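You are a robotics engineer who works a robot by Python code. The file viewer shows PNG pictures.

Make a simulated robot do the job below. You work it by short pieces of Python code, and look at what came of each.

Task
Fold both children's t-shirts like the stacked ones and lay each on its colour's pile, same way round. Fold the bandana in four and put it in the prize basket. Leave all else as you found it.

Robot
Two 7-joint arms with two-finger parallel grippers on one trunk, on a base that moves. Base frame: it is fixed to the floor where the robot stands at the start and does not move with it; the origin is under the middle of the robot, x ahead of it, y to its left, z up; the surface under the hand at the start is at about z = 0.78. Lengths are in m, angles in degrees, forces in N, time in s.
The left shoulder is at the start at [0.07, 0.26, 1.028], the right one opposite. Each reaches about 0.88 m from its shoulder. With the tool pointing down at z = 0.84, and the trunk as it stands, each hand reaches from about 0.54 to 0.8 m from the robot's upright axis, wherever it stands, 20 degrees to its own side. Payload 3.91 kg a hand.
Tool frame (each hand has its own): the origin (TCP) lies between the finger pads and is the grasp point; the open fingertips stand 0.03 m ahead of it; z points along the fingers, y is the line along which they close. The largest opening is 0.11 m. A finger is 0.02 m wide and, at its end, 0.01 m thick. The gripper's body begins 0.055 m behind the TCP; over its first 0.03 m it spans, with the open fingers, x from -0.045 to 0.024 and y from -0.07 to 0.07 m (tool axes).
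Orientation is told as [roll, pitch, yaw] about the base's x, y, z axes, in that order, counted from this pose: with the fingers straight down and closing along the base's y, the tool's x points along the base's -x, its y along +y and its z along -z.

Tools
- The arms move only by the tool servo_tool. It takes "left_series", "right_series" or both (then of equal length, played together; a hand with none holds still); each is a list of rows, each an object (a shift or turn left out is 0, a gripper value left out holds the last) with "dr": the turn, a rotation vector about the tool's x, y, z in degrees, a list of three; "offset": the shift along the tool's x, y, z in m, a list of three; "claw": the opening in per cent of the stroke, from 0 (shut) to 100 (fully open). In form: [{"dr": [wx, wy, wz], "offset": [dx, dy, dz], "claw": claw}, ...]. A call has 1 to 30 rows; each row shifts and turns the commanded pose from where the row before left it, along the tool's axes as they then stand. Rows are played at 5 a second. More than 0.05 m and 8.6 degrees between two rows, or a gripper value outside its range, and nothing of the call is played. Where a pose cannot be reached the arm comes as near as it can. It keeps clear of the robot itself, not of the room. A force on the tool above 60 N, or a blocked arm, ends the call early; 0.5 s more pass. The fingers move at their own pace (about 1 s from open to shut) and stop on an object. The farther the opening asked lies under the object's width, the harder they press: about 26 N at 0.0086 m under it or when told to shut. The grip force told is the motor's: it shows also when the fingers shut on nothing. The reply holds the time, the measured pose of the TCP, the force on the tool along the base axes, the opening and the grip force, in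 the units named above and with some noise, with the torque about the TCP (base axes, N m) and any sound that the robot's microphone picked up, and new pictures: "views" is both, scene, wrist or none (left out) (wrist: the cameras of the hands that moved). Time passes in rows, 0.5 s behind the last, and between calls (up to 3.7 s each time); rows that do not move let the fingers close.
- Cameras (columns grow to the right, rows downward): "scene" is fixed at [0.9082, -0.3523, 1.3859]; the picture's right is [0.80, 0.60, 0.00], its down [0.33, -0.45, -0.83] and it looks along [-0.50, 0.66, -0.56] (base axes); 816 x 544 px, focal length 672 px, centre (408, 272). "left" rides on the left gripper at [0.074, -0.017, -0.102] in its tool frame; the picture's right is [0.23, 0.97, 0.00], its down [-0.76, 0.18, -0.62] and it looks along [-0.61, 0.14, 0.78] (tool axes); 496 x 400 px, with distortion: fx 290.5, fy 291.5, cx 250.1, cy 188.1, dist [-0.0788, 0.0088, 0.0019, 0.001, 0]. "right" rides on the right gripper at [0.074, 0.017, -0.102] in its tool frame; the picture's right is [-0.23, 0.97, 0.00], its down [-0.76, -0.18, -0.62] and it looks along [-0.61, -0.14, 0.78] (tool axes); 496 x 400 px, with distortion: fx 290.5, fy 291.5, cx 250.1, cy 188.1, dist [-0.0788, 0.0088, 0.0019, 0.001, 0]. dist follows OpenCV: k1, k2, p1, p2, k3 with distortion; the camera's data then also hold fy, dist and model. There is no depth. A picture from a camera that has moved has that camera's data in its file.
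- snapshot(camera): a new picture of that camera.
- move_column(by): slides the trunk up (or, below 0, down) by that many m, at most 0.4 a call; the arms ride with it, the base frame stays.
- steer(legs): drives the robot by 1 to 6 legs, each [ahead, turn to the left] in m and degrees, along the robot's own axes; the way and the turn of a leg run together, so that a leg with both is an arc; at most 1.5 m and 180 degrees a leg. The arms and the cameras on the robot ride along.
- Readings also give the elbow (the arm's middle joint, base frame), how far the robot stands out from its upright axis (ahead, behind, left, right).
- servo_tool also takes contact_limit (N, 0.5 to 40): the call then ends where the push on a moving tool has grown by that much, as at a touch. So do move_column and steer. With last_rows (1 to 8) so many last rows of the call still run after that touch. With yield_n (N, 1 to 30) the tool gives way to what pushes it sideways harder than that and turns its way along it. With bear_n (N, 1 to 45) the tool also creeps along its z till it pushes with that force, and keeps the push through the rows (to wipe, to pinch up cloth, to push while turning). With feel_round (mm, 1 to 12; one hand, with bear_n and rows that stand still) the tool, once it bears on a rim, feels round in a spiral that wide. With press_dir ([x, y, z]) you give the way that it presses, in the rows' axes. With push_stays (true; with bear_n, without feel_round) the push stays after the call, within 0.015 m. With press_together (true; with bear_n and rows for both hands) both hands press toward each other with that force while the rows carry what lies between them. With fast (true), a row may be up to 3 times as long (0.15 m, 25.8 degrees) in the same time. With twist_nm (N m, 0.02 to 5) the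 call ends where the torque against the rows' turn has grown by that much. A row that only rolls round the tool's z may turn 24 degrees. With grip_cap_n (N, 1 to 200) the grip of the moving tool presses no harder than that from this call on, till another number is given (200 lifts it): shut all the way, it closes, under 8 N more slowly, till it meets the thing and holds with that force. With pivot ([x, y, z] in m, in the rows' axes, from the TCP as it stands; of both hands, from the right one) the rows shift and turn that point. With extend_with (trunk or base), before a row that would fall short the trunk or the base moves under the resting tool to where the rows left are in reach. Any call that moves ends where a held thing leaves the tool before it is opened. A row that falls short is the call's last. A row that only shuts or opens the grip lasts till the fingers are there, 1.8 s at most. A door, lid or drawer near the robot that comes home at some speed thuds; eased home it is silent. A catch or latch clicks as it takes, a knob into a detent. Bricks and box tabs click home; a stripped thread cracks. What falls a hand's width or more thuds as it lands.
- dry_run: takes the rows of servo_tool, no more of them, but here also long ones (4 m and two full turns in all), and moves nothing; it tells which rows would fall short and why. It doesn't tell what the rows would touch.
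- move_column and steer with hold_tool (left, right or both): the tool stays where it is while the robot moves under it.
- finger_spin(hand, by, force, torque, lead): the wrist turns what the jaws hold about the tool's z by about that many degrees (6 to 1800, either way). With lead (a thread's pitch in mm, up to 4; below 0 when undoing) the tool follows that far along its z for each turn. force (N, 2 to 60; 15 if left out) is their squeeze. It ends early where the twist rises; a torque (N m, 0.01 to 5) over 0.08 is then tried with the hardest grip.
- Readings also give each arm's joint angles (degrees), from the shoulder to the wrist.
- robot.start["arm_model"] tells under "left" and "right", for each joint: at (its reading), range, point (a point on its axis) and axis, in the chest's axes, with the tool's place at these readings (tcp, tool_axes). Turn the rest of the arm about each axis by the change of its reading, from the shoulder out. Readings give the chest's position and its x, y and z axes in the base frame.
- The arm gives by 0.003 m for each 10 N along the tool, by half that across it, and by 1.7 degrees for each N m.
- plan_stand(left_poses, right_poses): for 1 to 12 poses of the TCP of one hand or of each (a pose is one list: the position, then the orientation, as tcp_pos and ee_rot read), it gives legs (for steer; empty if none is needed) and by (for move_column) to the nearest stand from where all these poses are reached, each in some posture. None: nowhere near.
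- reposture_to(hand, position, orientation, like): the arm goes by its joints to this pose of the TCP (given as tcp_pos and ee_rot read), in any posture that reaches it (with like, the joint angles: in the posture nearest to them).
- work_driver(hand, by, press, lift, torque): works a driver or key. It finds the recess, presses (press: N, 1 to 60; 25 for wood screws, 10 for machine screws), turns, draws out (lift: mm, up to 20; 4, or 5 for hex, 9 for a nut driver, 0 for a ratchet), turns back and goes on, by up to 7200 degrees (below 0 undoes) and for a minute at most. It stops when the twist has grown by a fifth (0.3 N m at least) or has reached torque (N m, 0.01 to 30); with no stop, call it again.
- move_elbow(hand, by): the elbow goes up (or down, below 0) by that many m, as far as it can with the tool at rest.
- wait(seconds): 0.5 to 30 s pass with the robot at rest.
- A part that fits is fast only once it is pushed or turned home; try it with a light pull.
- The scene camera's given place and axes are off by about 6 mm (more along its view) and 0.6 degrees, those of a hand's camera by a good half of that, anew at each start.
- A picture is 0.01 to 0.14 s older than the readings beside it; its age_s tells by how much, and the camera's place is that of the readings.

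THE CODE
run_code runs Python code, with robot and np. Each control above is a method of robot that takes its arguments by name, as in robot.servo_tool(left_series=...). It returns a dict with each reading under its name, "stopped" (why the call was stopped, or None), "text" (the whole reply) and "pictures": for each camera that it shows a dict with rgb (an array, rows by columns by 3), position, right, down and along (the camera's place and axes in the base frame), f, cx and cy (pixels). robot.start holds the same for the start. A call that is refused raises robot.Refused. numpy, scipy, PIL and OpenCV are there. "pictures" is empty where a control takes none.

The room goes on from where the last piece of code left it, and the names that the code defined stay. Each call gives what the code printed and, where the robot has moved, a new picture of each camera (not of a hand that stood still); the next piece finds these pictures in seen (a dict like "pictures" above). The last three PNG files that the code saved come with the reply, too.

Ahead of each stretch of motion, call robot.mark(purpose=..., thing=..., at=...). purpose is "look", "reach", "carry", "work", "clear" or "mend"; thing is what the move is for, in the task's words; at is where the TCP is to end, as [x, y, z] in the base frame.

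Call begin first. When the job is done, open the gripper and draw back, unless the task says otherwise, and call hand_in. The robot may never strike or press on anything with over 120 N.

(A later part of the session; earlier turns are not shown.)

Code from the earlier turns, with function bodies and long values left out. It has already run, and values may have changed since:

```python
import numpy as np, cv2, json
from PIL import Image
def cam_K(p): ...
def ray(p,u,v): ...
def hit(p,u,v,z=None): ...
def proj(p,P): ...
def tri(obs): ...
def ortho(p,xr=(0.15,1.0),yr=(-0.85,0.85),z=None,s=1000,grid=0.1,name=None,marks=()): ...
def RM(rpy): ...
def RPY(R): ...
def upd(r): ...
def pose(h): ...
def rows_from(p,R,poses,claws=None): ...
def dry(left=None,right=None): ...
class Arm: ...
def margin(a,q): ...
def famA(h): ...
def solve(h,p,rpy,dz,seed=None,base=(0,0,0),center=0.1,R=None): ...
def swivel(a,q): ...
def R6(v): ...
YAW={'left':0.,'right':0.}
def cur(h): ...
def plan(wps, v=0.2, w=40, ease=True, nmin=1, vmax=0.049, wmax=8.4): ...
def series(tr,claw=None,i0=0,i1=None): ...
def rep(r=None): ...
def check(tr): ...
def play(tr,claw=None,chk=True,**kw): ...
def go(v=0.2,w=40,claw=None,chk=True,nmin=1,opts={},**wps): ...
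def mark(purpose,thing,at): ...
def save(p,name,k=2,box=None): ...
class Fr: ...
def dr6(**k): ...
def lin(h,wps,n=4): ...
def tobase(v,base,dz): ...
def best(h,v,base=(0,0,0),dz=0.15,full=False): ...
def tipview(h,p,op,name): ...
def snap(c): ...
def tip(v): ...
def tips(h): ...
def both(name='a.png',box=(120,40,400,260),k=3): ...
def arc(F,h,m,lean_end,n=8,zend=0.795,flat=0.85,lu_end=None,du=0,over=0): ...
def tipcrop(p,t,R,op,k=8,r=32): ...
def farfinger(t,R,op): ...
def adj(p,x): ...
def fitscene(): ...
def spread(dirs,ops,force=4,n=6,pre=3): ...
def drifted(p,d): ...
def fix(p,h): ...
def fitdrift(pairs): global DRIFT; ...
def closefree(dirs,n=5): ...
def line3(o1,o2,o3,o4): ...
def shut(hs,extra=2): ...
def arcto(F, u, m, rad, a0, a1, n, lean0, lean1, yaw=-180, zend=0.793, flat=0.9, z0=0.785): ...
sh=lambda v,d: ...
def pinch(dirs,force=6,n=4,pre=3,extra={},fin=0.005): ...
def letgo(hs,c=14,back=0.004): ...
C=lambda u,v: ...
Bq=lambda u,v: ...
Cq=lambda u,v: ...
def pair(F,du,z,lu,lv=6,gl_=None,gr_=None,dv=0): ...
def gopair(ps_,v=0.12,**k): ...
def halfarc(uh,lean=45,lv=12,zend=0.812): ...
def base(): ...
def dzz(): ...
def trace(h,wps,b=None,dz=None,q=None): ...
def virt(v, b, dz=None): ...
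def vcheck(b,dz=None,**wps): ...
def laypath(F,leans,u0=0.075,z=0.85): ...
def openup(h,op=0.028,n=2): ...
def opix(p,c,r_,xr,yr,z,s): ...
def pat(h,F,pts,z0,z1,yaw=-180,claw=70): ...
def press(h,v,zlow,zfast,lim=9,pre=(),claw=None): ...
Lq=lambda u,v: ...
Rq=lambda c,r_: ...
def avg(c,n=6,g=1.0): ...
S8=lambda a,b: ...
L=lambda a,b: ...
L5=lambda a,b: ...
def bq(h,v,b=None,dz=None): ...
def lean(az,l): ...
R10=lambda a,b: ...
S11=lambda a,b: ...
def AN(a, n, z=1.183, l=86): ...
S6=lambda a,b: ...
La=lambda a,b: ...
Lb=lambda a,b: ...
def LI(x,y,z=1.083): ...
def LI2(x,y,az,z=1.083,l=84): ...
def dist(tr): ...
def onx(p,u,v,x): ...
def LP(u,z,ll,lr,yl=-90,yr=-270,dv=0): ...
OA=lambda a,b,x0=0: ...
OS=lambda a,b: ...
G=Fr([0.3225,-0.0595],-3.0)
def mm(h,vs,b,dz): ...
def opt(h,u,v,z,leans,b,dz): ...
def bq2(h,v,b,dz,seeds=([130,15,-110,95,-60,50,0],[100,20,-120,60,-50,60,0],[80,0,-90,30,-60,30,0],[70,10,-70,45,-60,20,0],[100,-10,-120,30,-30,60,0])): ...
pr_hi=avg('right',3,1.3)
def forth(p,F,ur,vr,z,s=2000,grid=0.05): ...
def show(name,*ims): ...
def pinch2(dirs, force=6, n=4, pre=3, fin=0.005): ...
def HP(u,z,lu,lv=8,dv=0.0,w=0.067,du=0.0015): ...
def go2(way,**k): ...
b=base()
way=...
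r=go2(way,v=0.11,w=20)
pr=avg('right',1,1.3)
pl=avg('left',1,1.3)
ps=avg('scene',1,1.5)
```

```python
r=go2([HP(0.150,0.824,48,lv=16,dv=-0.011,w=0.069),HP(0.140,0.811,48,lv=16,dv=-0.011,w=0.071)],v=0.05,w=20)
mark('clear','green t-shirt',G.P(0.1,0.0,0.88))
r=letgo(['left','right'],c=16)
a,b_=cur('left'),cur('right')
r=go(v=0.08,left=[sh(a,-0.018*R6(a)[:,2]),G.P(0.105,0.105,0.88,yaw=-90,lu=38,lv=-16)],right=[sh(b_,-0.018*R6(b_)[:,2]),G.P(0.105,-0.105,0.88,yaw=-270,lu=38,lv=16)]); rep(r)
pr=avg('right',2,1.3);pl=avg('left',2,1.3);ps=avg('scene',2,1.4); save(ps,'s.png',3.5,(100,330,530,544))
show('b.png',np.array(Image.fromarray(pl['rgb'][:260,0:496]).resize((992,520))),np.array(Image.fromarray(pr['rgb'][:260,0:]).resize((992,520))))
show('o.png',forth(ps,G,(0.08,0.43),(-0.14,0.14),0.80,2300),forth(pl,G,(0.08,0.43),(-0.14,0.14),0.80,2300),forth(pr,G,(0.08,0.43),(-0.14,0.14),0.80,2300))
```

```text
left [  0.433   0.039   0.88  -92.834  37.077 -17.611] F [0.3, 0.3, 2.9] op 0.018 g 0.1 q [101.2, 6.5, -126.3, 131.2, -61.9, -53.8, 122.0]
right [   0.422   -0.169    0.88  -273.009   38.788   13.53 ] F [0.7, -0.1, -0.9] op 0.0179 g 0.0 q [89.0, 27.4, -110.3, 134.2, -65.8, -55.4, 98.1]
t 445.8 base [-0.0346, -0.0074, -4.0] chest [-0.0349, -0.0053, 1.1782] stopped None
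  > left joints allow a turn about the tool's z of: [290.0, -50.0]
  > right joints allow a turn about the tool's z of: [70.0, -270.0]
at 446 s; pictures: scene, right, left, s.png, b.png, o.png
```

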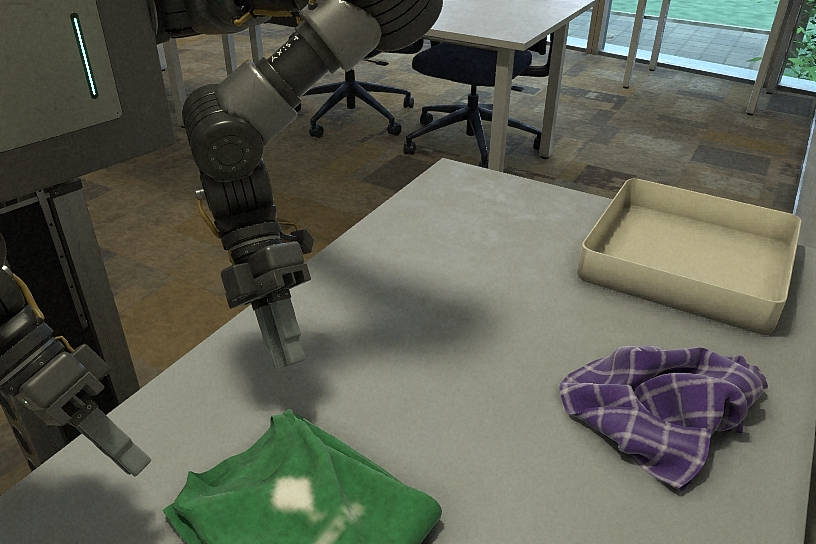

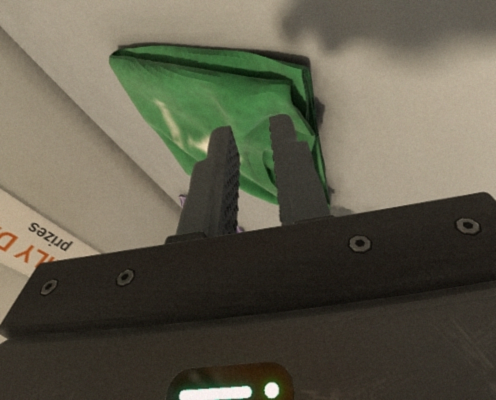

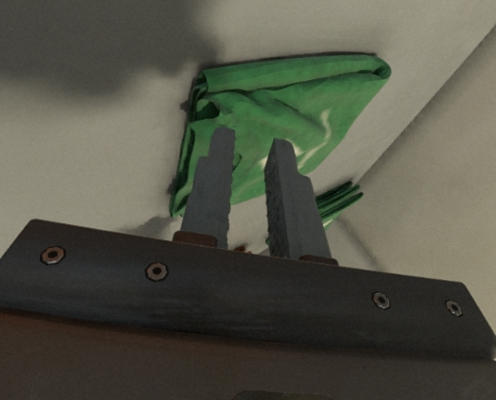

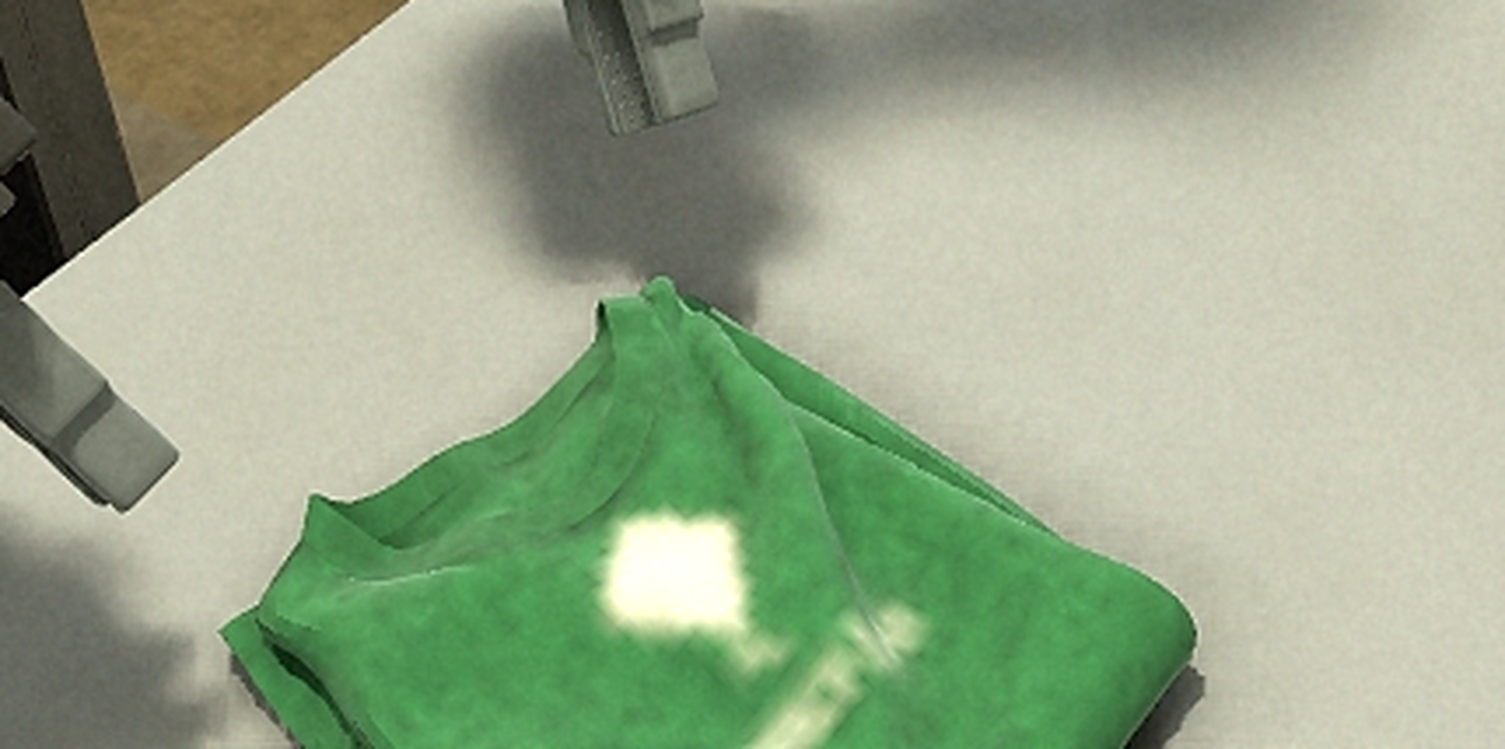

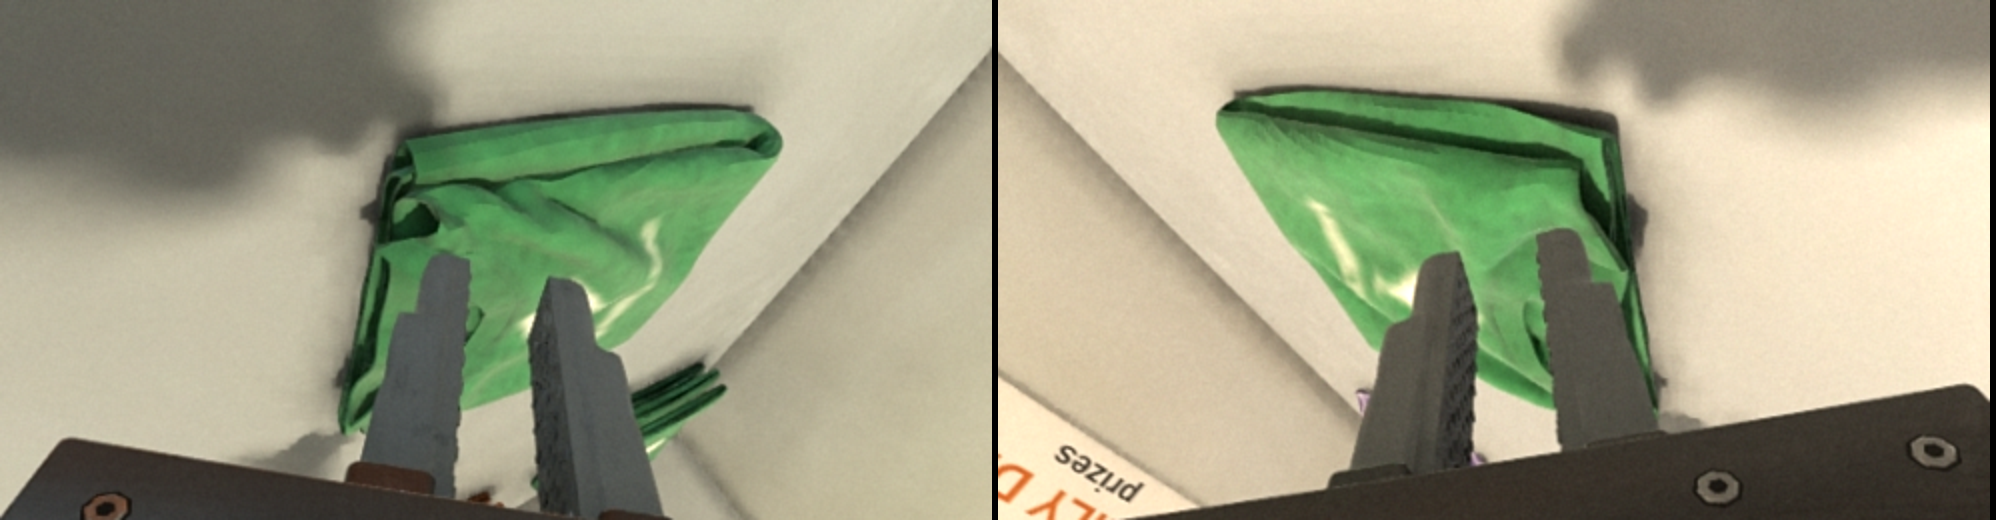

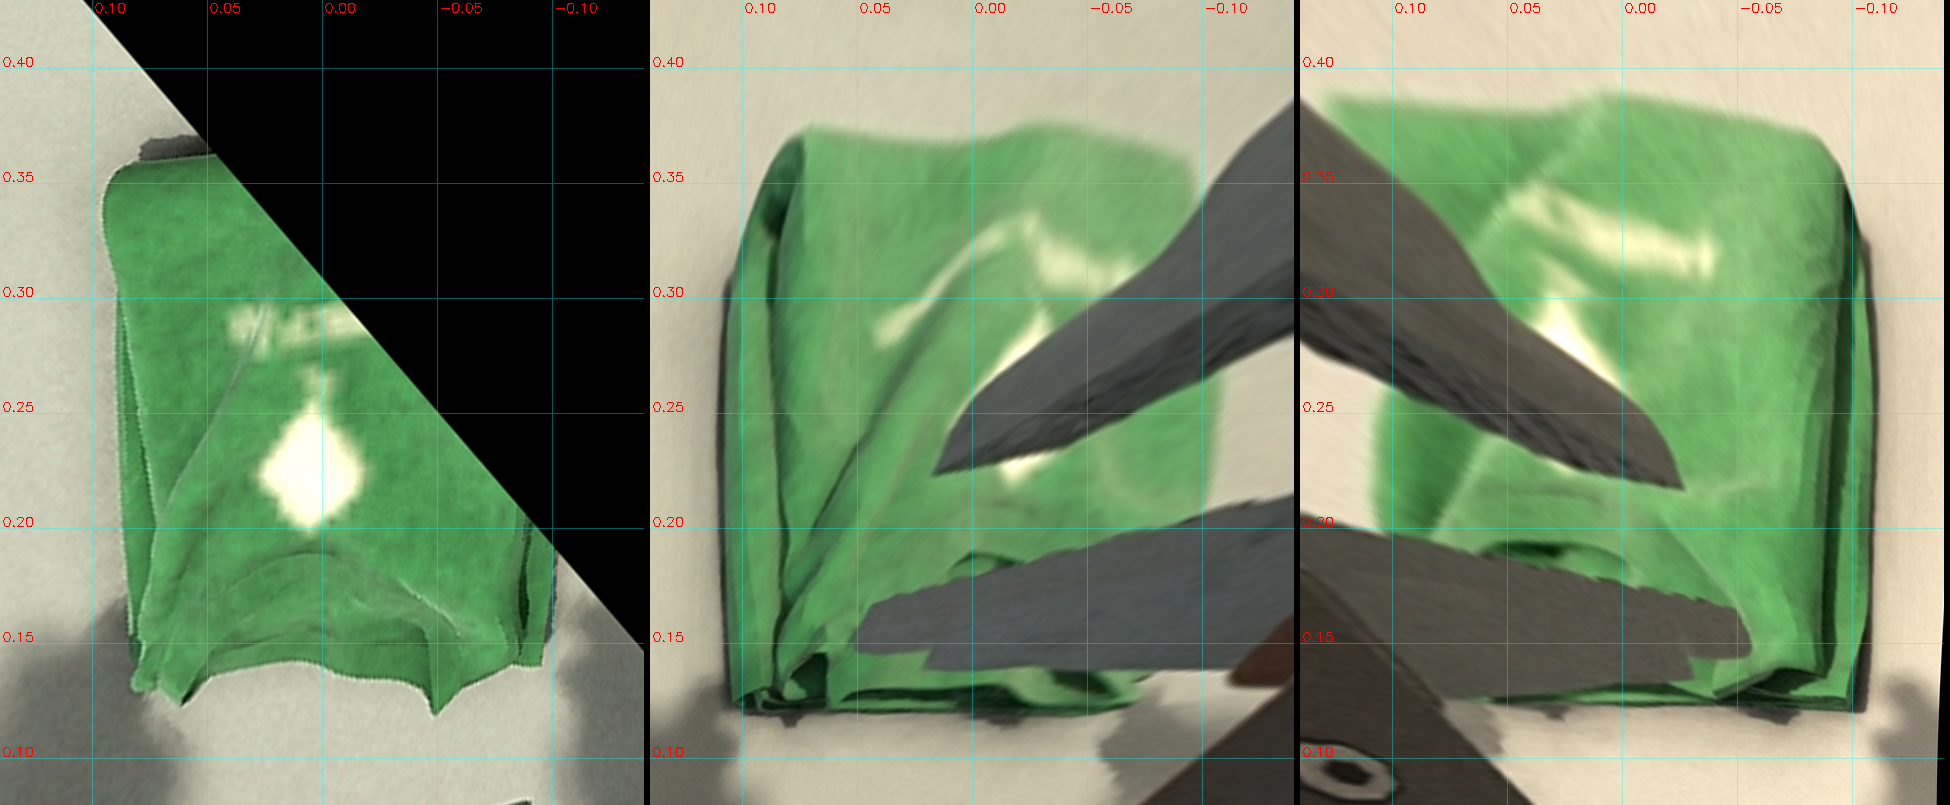

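```python
pL=G.P(0.205,0.071,0.80,yaw=-90,lv=-4);pR=G.P(0.205,-0.074,0.80,yaw=-270,lv=4)
mark('work','green t-shirt side folds',tip(pL))
r=go(v=0.12,w=35,claw={'left':100,'right':100},left=[tip(sh(pL,[-0.01,0.004,0.065])),tip(sh(pL,[0,0,0.025])),tip(sh(pL,[0,0,-0.004]))],right=[tip(sh(pR,[-0.01,-0.004,0.065])),tip(sh(pR,[0,0,0.025])),tip(sh(pR,[0,0,-0.004]))])
r=upd(robot.servo_tool(left_series=[{}]*7,right_series=[{}]*7,bear_n=10)); rep(r);print(tips('left'),tips('right'))
C=G.P(0.245,-0.002,0.80,yaw=-270)
mark('reach','green t-shirt middle',tip(C))
r=go(v=0.13,w=35,left=[tip(sh(pL,[0,0,0.03])),G.P(0.15,0.15,0.89,yaw=-90,lu=10,lv=-6),G.P(0.10,0.19,0.90,yaw=-90,lu=15,lv=-8)],right=[tip(sh(pR,[0,0,0.03])),tip(G.P(0.23,-0.04,0.853,yaw=-270,lv=2)),tip(sh(C,[0,0,0.045]))]); rep(r)
pr=avg('right',2,1.3);pl=avg('left',2,1.3);ps=avg('scene',2,1.4)
show('o.png',forth(ps,G,(0.08,0.43),(-0.14,0.14),0.80,2300),forth(pl,G,(0.08,0.43),(-0.14,0.14),0.80,2300),forth(pr,G,(0.08,0.43),(-0.14,0.14),0.80,2300))
```

```text
left [  0.53    0.002   0.818 -93.107  -0.427  -4.183] F [0.7, 0.7, 8.5] op 0.1095 g 0.0 q [94.7, 1.7, -122.3, 76.4, -55.4, 12.9, 78.4]
right [   0.523   -0.145    0.819 -273.015    0.625    4.273] F [0.0, -0.6, 9.3] op 0.1098 g 0.1 q [90.6, 10.9, -112.8, 79.2, -63.6, 6.0, 68.4]
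t 450.7 base [-0.0346, -0.0074, -4.0] chest [-0.0369, -0.005, 1.1775] stopped None
  > left joints allow a turn about the tool's z of: [260.0, -110.0]
  > right joints allow a turn about the tool's z of: [110.0, -260.0]
[0.53007662 0.00021175 0.78858075] [ 0.52362687 -0.14246474  0.78898518]
left [  0.432   0.126   0.896 -93.024  14.751  -8.886] F [0.2, -0.3, 1.0] op 0.1097 g 0.0 q [105.7, 26.8, -119.9, 128.4, -57.5, -18.7, 97.2]
right [   0.567   -0.074    0.87  -273.101   -0.31    -0.183] F [0.5, 0.3, -0.1] op 0.1098 g 0.1 q [94.6, -6.5, -114.9, 55.9, -71.3, 18.0, 63.3]
t 453.3 base [-0.0346, -0.0074, -4.0] chest [-0.0351, -0.0053, 1.1789] stopped None
  > left joints allow a turn about the tool's z of: [270.0, -70.0]
  > right joints allow a turn about the tool's z of: [120.0, -260.0]
at 453 s; pictures: scene, right, left, o.png
```

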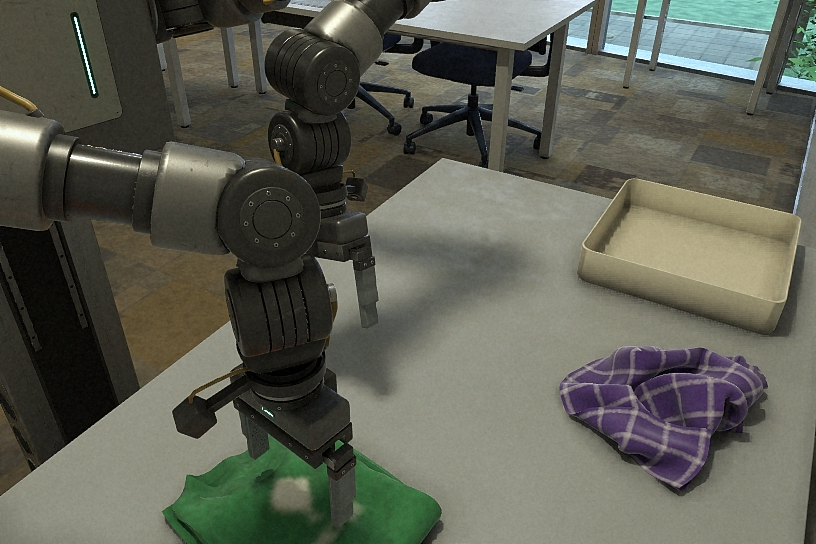

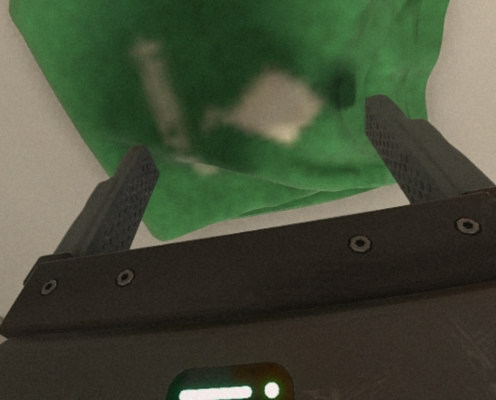

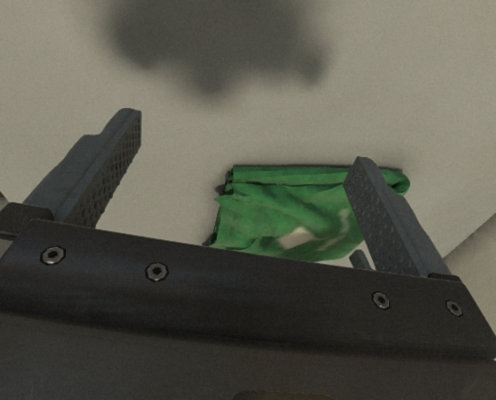

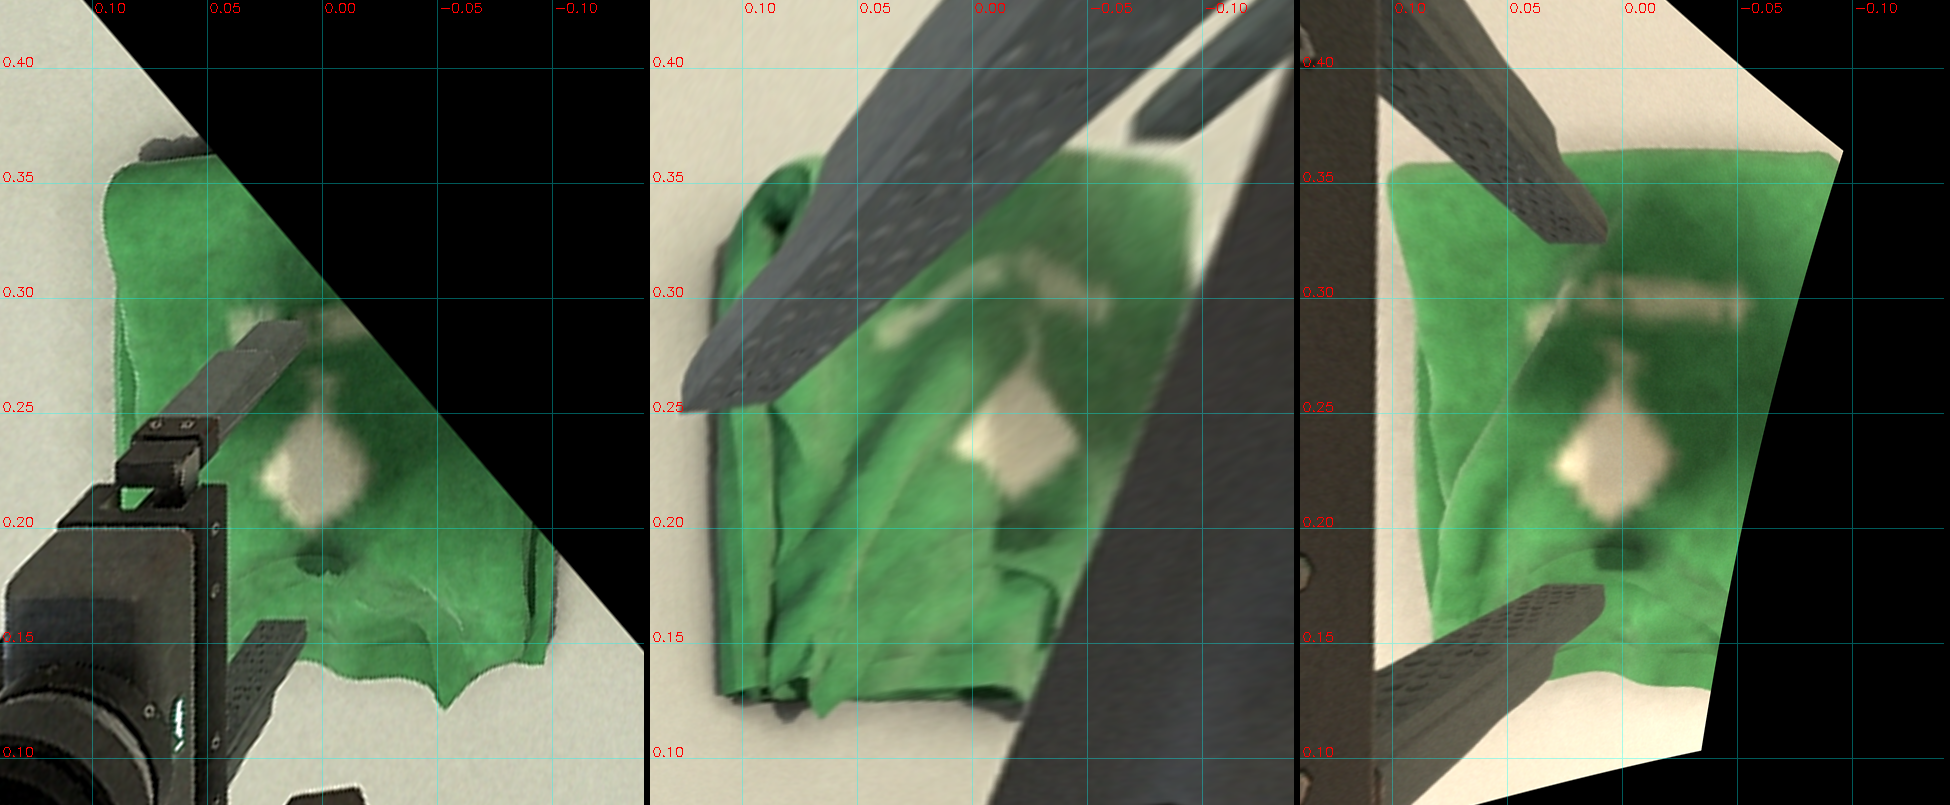

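```python
mark('work','green t-shirt, turn collar away',tip(C))
r=go(v=0.08,right=[tip(sh(C,[0,0,-0.006]))])
steps=[4,8]+[12]*13+[8,4]
rows=[{}]*5+[{'dr':[0,0,-s_]} for s_ in steps]
r=upd(robot.servo_tool(right_series=rows,bear_n=5));YAW['right']+=180; rep(r);print(tips('right'))
a=cur('right')
r=go(v=0.1,right=[sh(a,[0,0,0.075])])
pr=avg('right',2,1.3);pl=avg('left',2,1.3);ps=avg('scene',2,1.4)
show('o.png',forth(ps,G,(0.08,0.43),(-0.14,0.14),0.80,2300),forth(pl,G,(0.08,0.43),(-0.14,0.14),0.80,2300),forth(pr,G,(0.08,0.43),(-0.14,0.14),0.80,2300))
```

```text
left [  0.432   0.125   0.896 -93.01   14.746  -8.983] F [0.1, 0.1, 1.1] op 0.1097 g 0.0 q [105.7, 26.8, -119.9, 128.3, -57.5, -18.6, 97.2]
right [  0.567  -0.074   0.819 -93.001   0.215   0.289] F [1.1, -0.1, 5.2] op 0.1097 g 0.0 q [100.2, -13.3, -147.7, 63.6, -35.1, 32.1, -92.6]
t 459.6 base [-0.0346, -0.0074, -4.0] chest [-0.0355, -0.005, 1.1789] stopped None
  > right joints allow a turn about the tool's z of: [300.0, -70.0]
[ 0.5673128  -0.07354862  0.78910059]
at 462 s; pictures: scene, right, o.png
```

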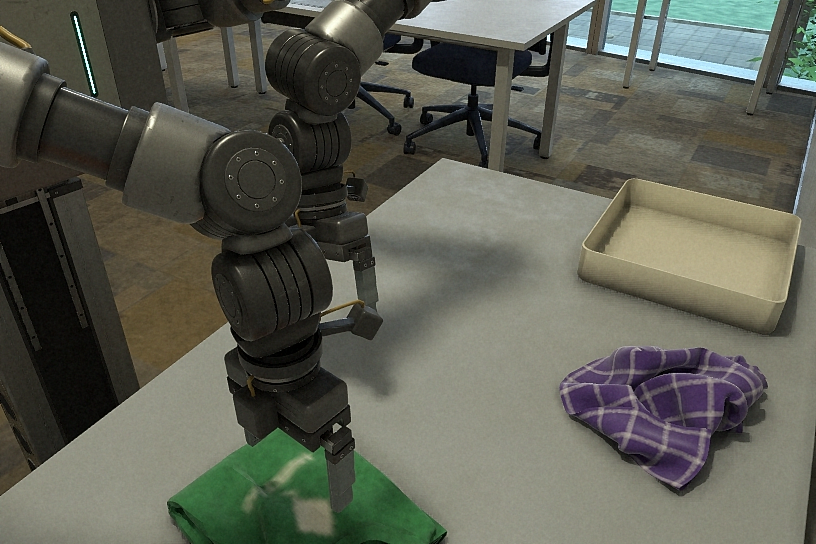

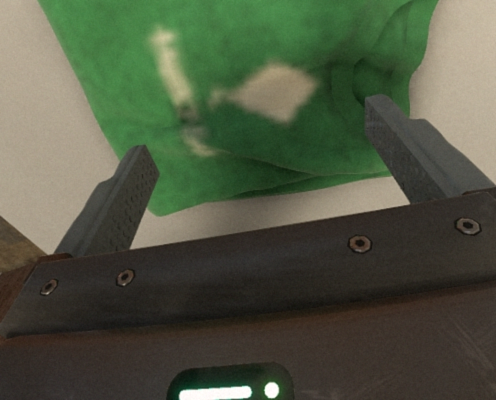

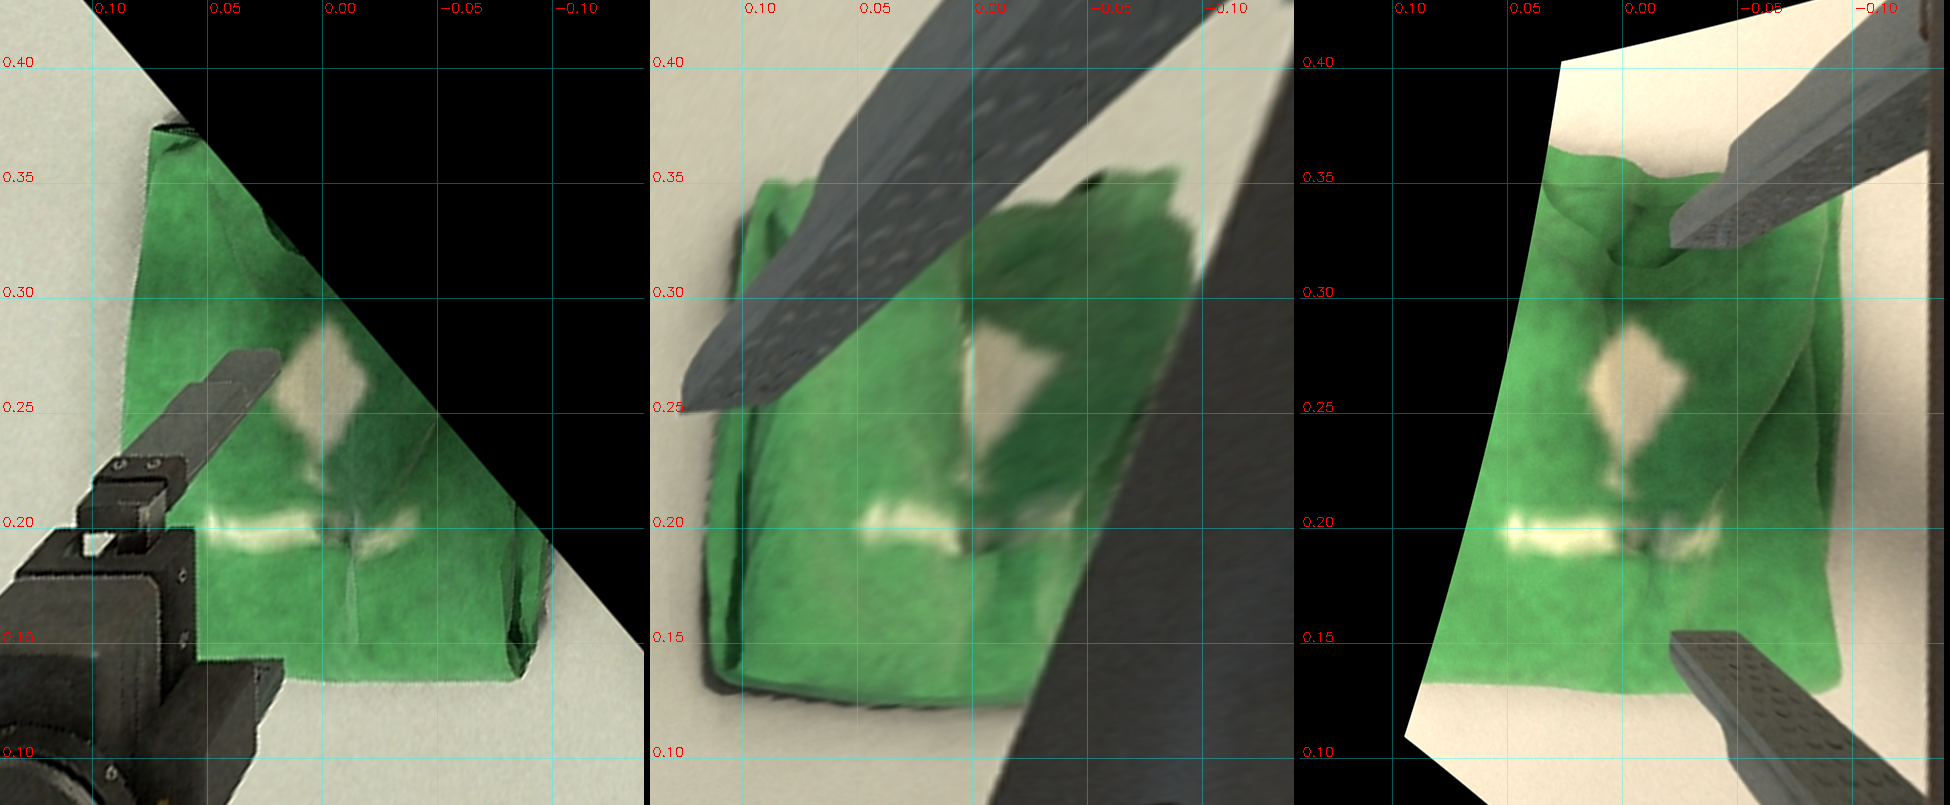

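```python
print('pile corners',hit(pr_hi,560/2,76/2,0.828).round(3),hit(pr_hi,566/2,96/2,0.79).round(3),hit(pr_hi,880/2,40/2,0.79).round(3))
PG=Fr([0.873,-0.472],-3.5)
def CP(F,u,z,lu,lvl=-12,lvr=8,v=0.0,w=0.07): return tip(F.P(u,v+w,z,yaw=-90,lu=lu,lv=lvl)),tip(F.P(u,v-w,z,yaw=-270,lu=lu,lv=lvr))
for bb in [(0.165,-0.055,-22),(0.16,-0.07,-28),(0.12,-0.15,-17),(0.13,-0.17,-22),(0.15,-0.2,-15)]:
  for dz in (0.06,0.15):
    out=[]
    for u,z,lu in [(0.07,1.07,62),(0.0,0.98,45),(-0.10,0.85,26)]:
        l,r_=CP(PG,u,z,lu,-22,2);out.append((bq2('left',l,bb,dz)[0],bq2('right',r_,bb,dz)[0]))
    print(bb,dz,out)
```

```text
pile corners [ 0.765 -0.372  0.828] [ 0.76  -0.375  0.79 ] [ 0.746 -0.556  0.79 ]
(0.165, -0.055, -22) 0.06 [(14, 38), (15, 34), (17, 27)]
(0.165, -0.055, -22) 0.15 [(16, 41), (17, 39), (17, 31)]
(0.16, -0.07, -28) 0.06 [(27, 19), (21, 29), (23, 28)]
(0.16, -0.07, -28) 0.15 [(30, 23), (27, 31), (27, 32)]
(0.12, -0.15, -17) 0.06 [(20, 35), (23, 32), (25, 26)]
(0.12, -0.15, -17) 0.15 [(23, 38), (24, 37), (25, 30)]
(0.13, -0.17, -22) 0.06 [(33, 25), (25, 31), (26, 26)]
(0.13, -0.17, -22) 0.15 [(35, 29), (30, 33), (30, 29)]
(0.15, -0.2, -15) 0.06 [(28, 39), (26, 28), (26, 24)]
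(0.15, -0.2, -15) 0.15 [(30, 44), (30, 34), (30, 28)]
at 462 s; pictures: none, as the robot has not moved
```

```python
gl=G.P(0.1475,0.075,0.7945,yaw=-90,lu=20,lv=-4);gr=G.P(0.1455,-0.067,0.7945,yaw=-270,lu=20,lv=4)
up=lambda g,d:tip(sh(g,-d*R6(g)[:,2]))
wr=[G.P(0.20,-0.09,0.905,yaw=-170,lu=8,lv=4),G.P(0.13,-0.085,0.89,yaw=-250,lu=18,lv=4),up(gr,0.045)]
wl=[G.P(0.10,0.19,0.90,yaw=-90,lu=16,lv=-8),G.P(0.11,0.13,0.89,yaw=-90,lu=19,lv=-5),up(gl,0.045)]
mark('reach','folded green t-shirt',tip(gr))
r=go(v=0.15,w=60,claw={'left':45.5,'right':45.5},left=wl,right=wr); rep(r)
pr=avg('right',2,1.3);pl=avg('left',2,1.3);ps=avg('scene',2,1.4)
show('o.png',forth(ps,G,(0.08,0.43),(-0.14,0.14),0.795,2300),forth(pl,G,(0.08,0.43),(-0.14,0.14),0.795,2300),forth(pr,G,(0.08,0.43),(-0.14,0.14),0.795,2300))
```

```text
left [  0.448   0.014   0.864 -93.13   19.729  -4.963] F [0.2, -0.1, 1.3] op 0.0496 g 0.0 q [101.1, 4.2, -119.4, 113.9, -62.0, -21.0, 108.0]
right [   0.438   -0.138    0.865 -272.86    19.84     2.89 ] F [0.8, 0.1, -0.2] op 0.0496 g 0.1 q [95.5, 14.9, -111.6, 118.0, -69.2, -24.6, 99.9]
t 467.1 base [-0.0346, -0.0074, -4.0] chest [-0.035, -0.005, 1.1795] stopped None
  > left joints allow a turn about the tool's z of: [290.0, -60.0]
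  > right joints allow a turn about the tool's z of: [70.0, -280.0]
at 467 s; pictures: scene, right, left, o.png
```

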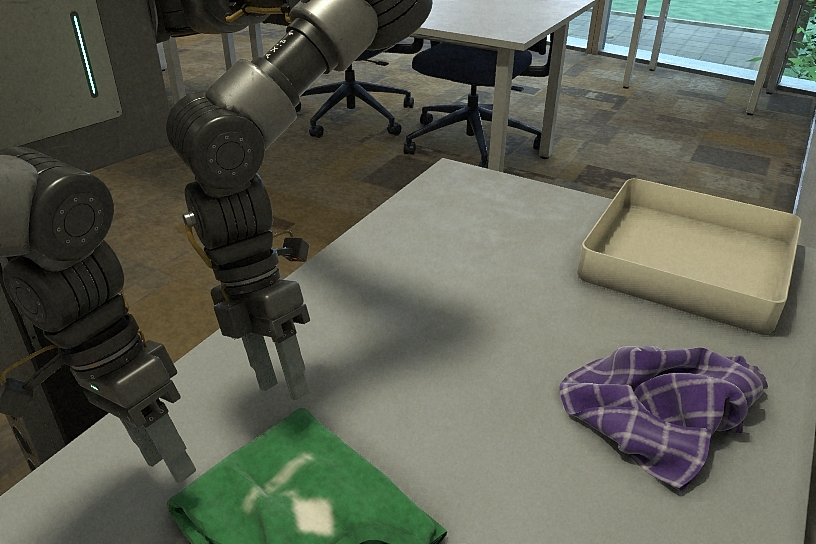

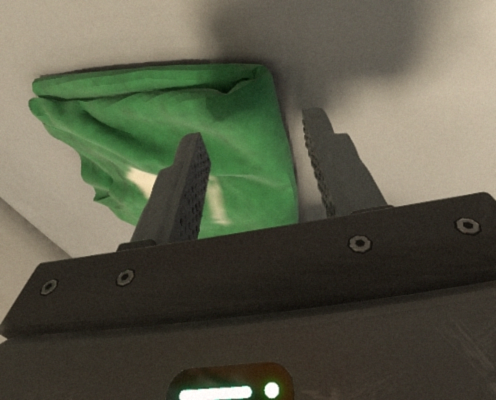

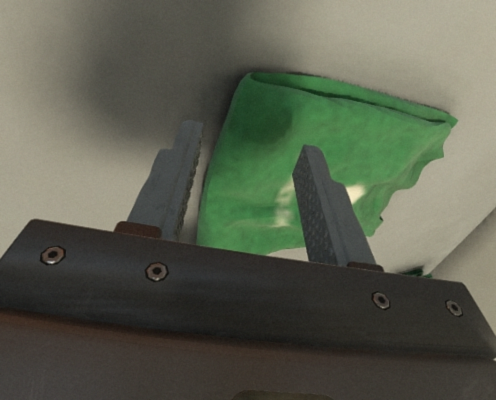

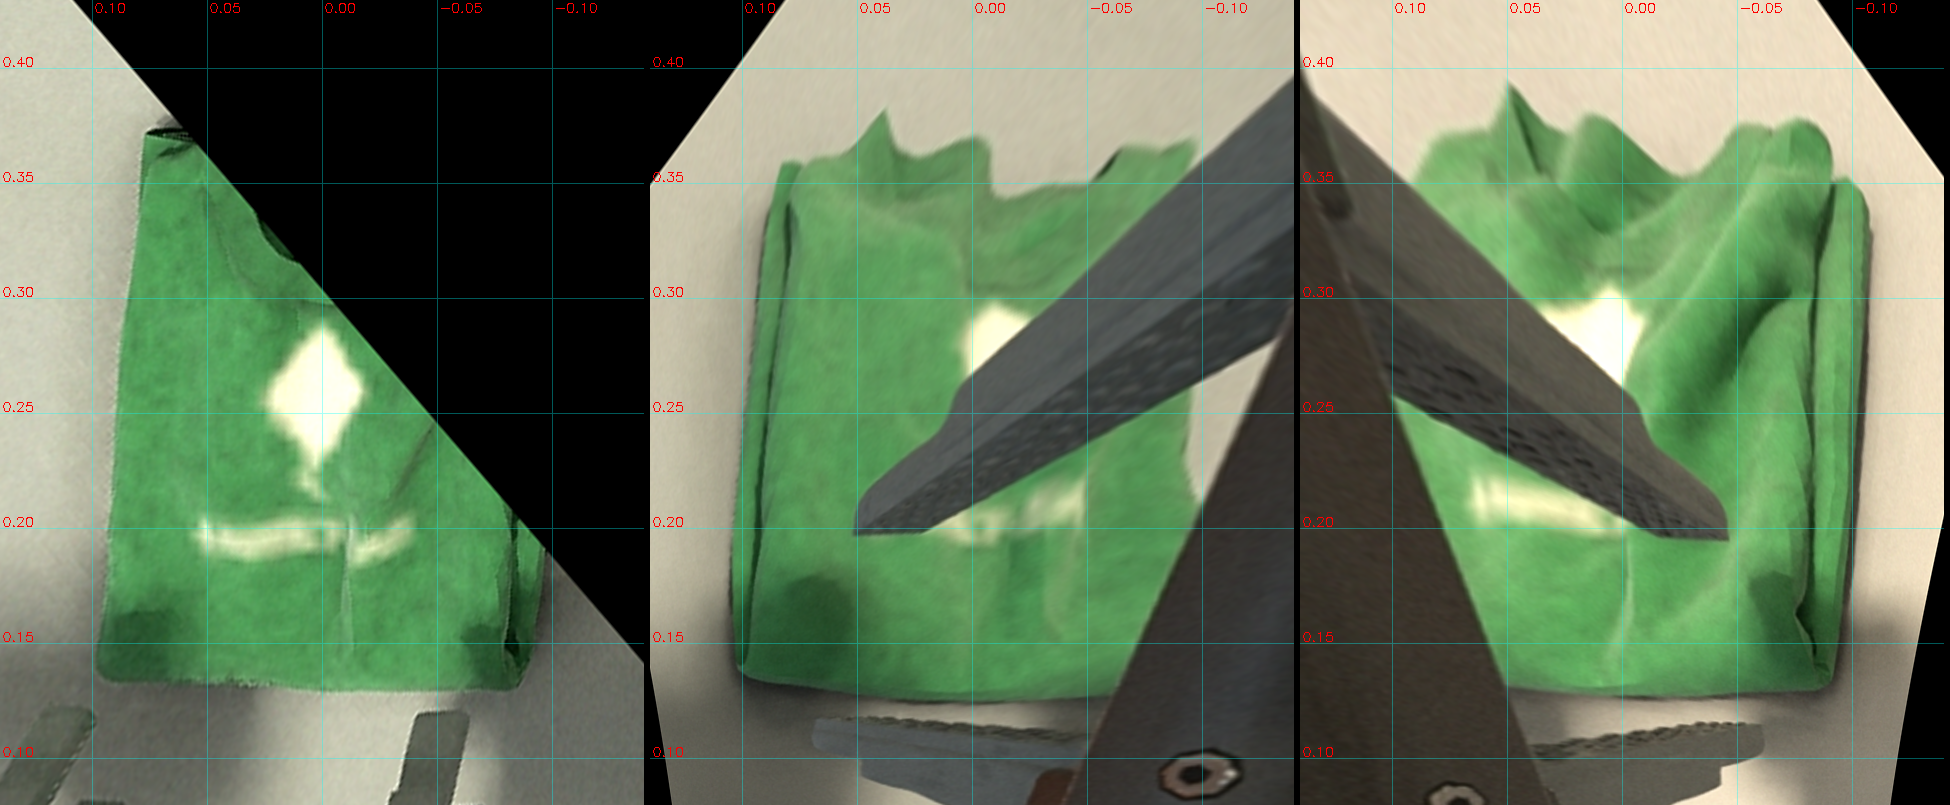

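```python
gl=G.P(0.150,0.078,0.7945,yaw=-90,lu=20,lv=-4);gr=G.P(0.147,-0.063,0.7945,yaw=-270,lu=20,lv=4)
r=go(v=0.07,left=[tip(gl)],right=[tip(gr)]); rep(r)
r=closefree({'left':G.u*0.018,'right':G.u*0.018}); rep(r)
pr=avg('right',2,1.3);pl=avg('left',2,1.3);ps=avg('scene',2,1.4); save(ps,'s.png',3.5,(100,330,530,544))
show('b.png',np.array(Image.fromarray(pl['rgb'][:260,80:430]).resize((945,702))),np.array(Image.fromarray(pr['rgb'][:260,60:410]).resize((945,702))))
```

```text
left [  0.466   0.013   0.823 -92.73   19.763  -4.825] F [0.2, -0.1, 1.3] op 0.0496 g 0.1 q [95.7, 4.4, -121.5, 107.1, -58.9, -23.5, 101.6]
right [   0.456   -0.132    0.823 -272.906   20.148    3.065] F [0.9, 0.1, -0.4] op 0.0496 g 0.0 q [89.9, 14.4, -113.0, 110.4, -65.1, -28.0, 92.3]
t 468.5 base [-0.0346, -0.0074, -4.0] chest [-0.0351, -0.0052, 1.1795] stopped None
  > left joints allow a turn about the tool's z of: [280.0, -70.0]
  > right joints allow a turn about the tool's z of: [80.0, -270.0]
left [  0.484   0.012   0.823 -92.733  19.663  -4.82 ] F [0.0, -0.1, 1.5] op 0.0078 g 14.3 q [95.5, 5.0, -121.2, 103.6, -57.7, -21.8, 97.8]
right [   0.474   -0.133    0.824 -273.123   20.164    3.09 ] F [0.4, 0.3, 0.9] op 0.0082 g 20.6 q [89.9, 14.7, -112.3, 106.8, -63.9, -26.4, 88.6]
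t 471.1 base [-0.0346, -0.0074, -4.0] chest [-0.0353, -0.0051, 1.1795] stopped None
  > left joints allow a turn about the tool's z of: [280.0, -80.0]
  > right joints allow a turn about the tool's z of: [90.0, -270.0]
at 471 s; pictures: scene, right, left, s.png, b.png
```

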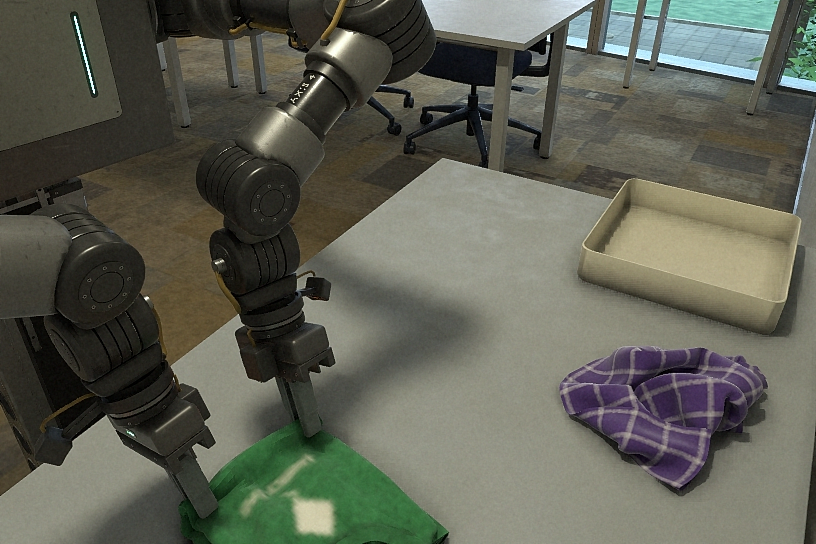

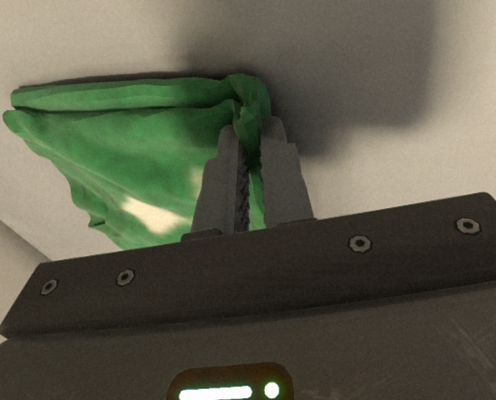

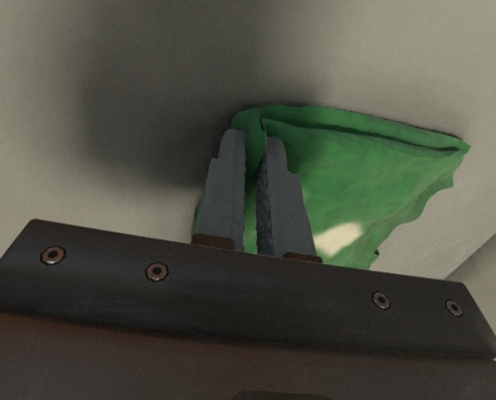

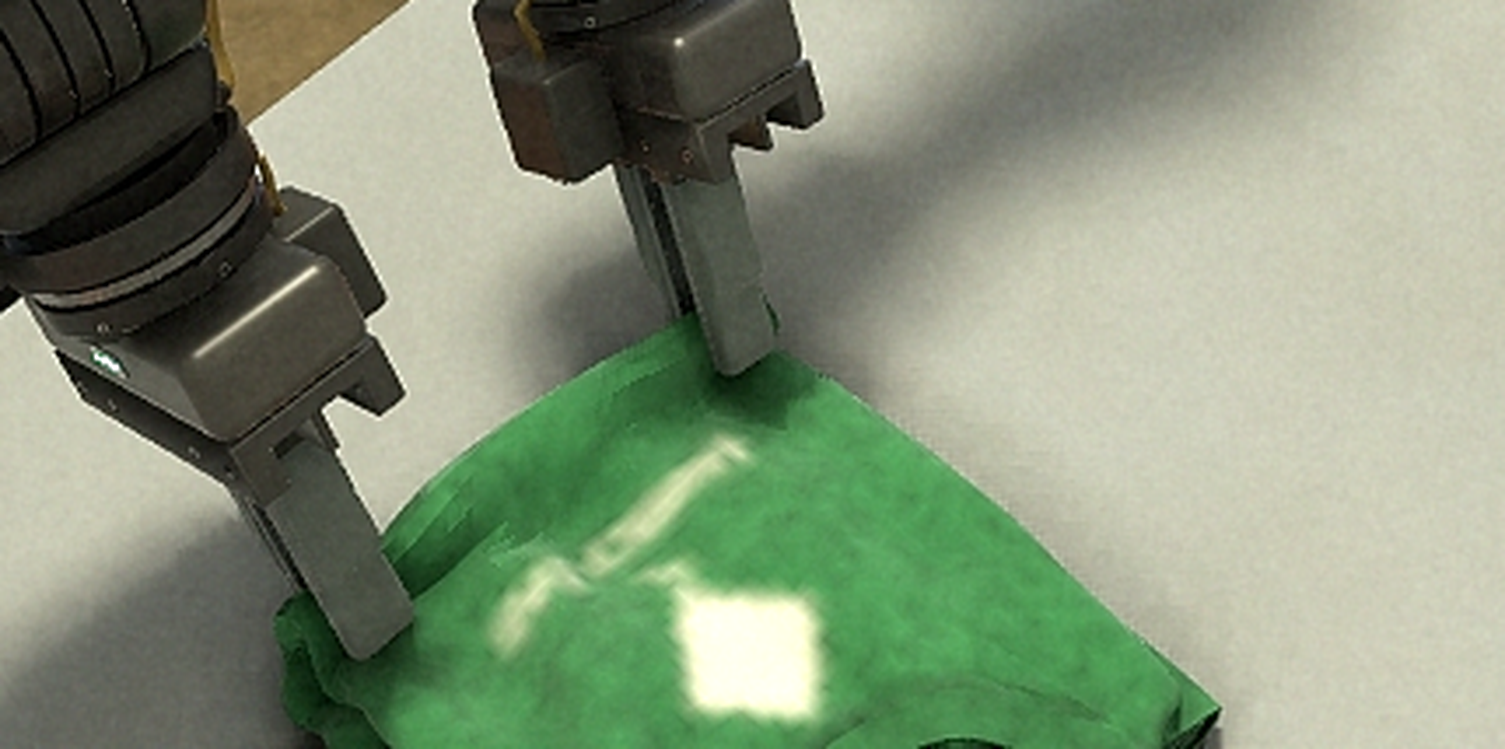

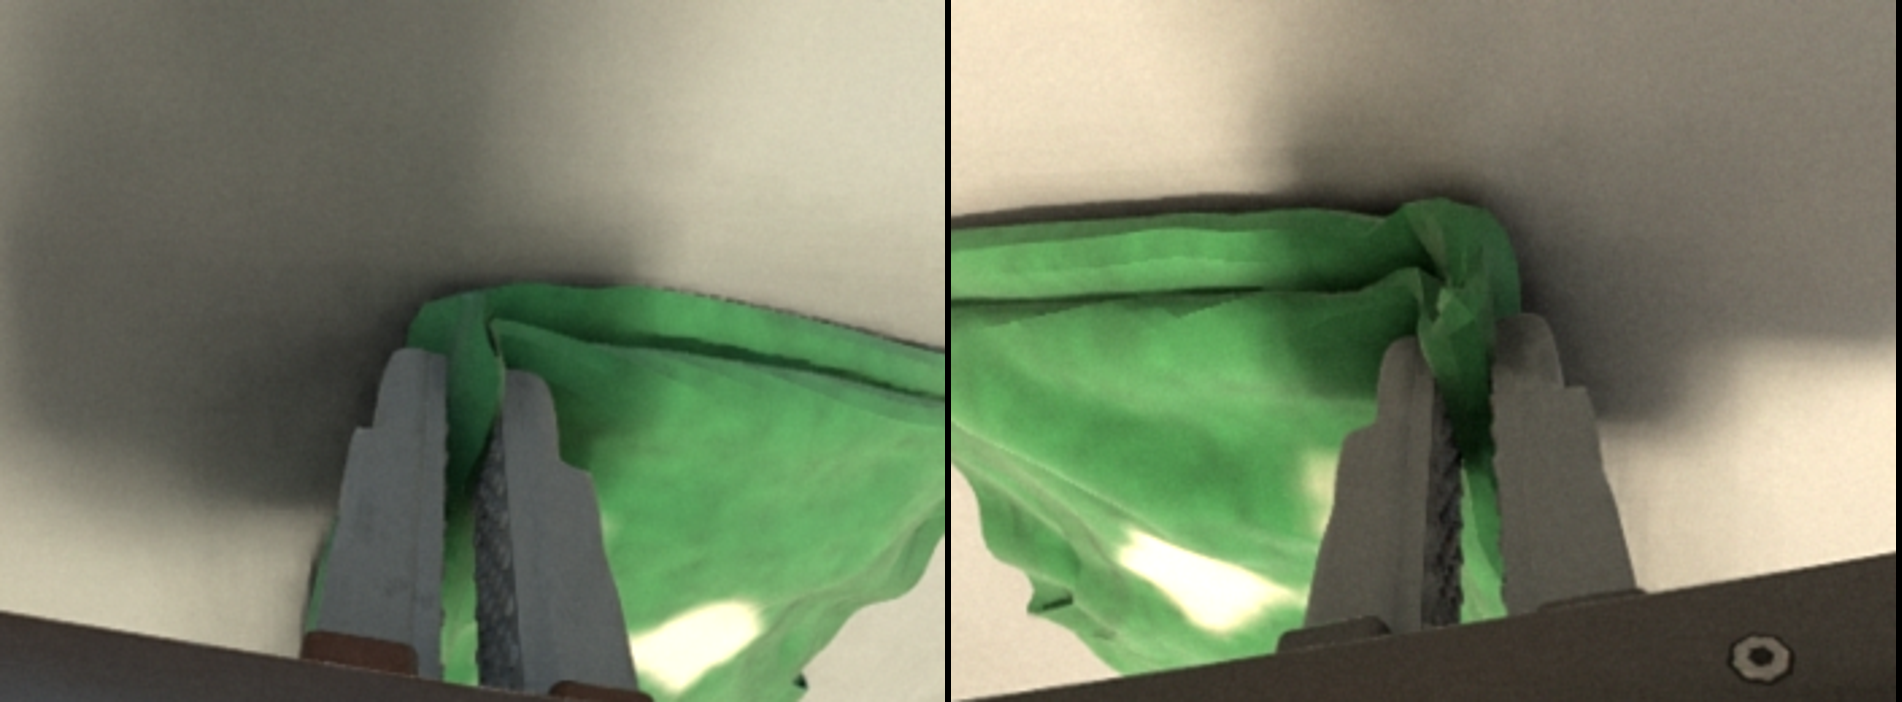

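```python
def GP2(u,z,lu,lv=5): return tip(G.P(u+0.0015,0.0785,z,yaw=-90,lu=lu,lv=-lv)),tip(G.P(u-0.0015,-0.0635,z,yaw=-270,lu=lu,lv=lv))
mark('carry','folded green t-shirt',PG.P(-0.09,0,0.88))
r=go2([GP2(0.175,0.83,27),GP2(0.215,0.94,42,7),GP2(0.27,1.09,62,8)],v=0.13,w=22); rep(r)
pr=avg('right',1,1.3);pl=avg('left',1,1.3);ps=avg('scene',1,1.5); save(ps,'s.png',2.4,(100,100,630,544))
```

```text
left [  0.572   0.01    1.104 -93.147  61.417 -11.611] F [0.9, 0.3, 4.3] op 0.0077 g 14.0 q [123.2, 6.3, -116.7, 116.0, -69.2, -40.9, 111.8]
right [   0.561   -0.138    1.103 -272.765   62.505    4.61 ] F [0.7, 0.1, -0.9] op 0.0075 g 18.1 q [118.2, 15.2, -110.4, 119.6, -71.9, -44.9, 103.6]
t 474.2 base [-0.0346, -0.0074, -4.0] chest [-0.0347, -0.005, 1.1785] stopped None
  > left joints allow a turn about the tool's z of: [290.0, -60.0]
  > right joints allow a turn about the tool's z of: [70.0, -280.0]
at 476 s; pictures: scene, right, left, s.png
```

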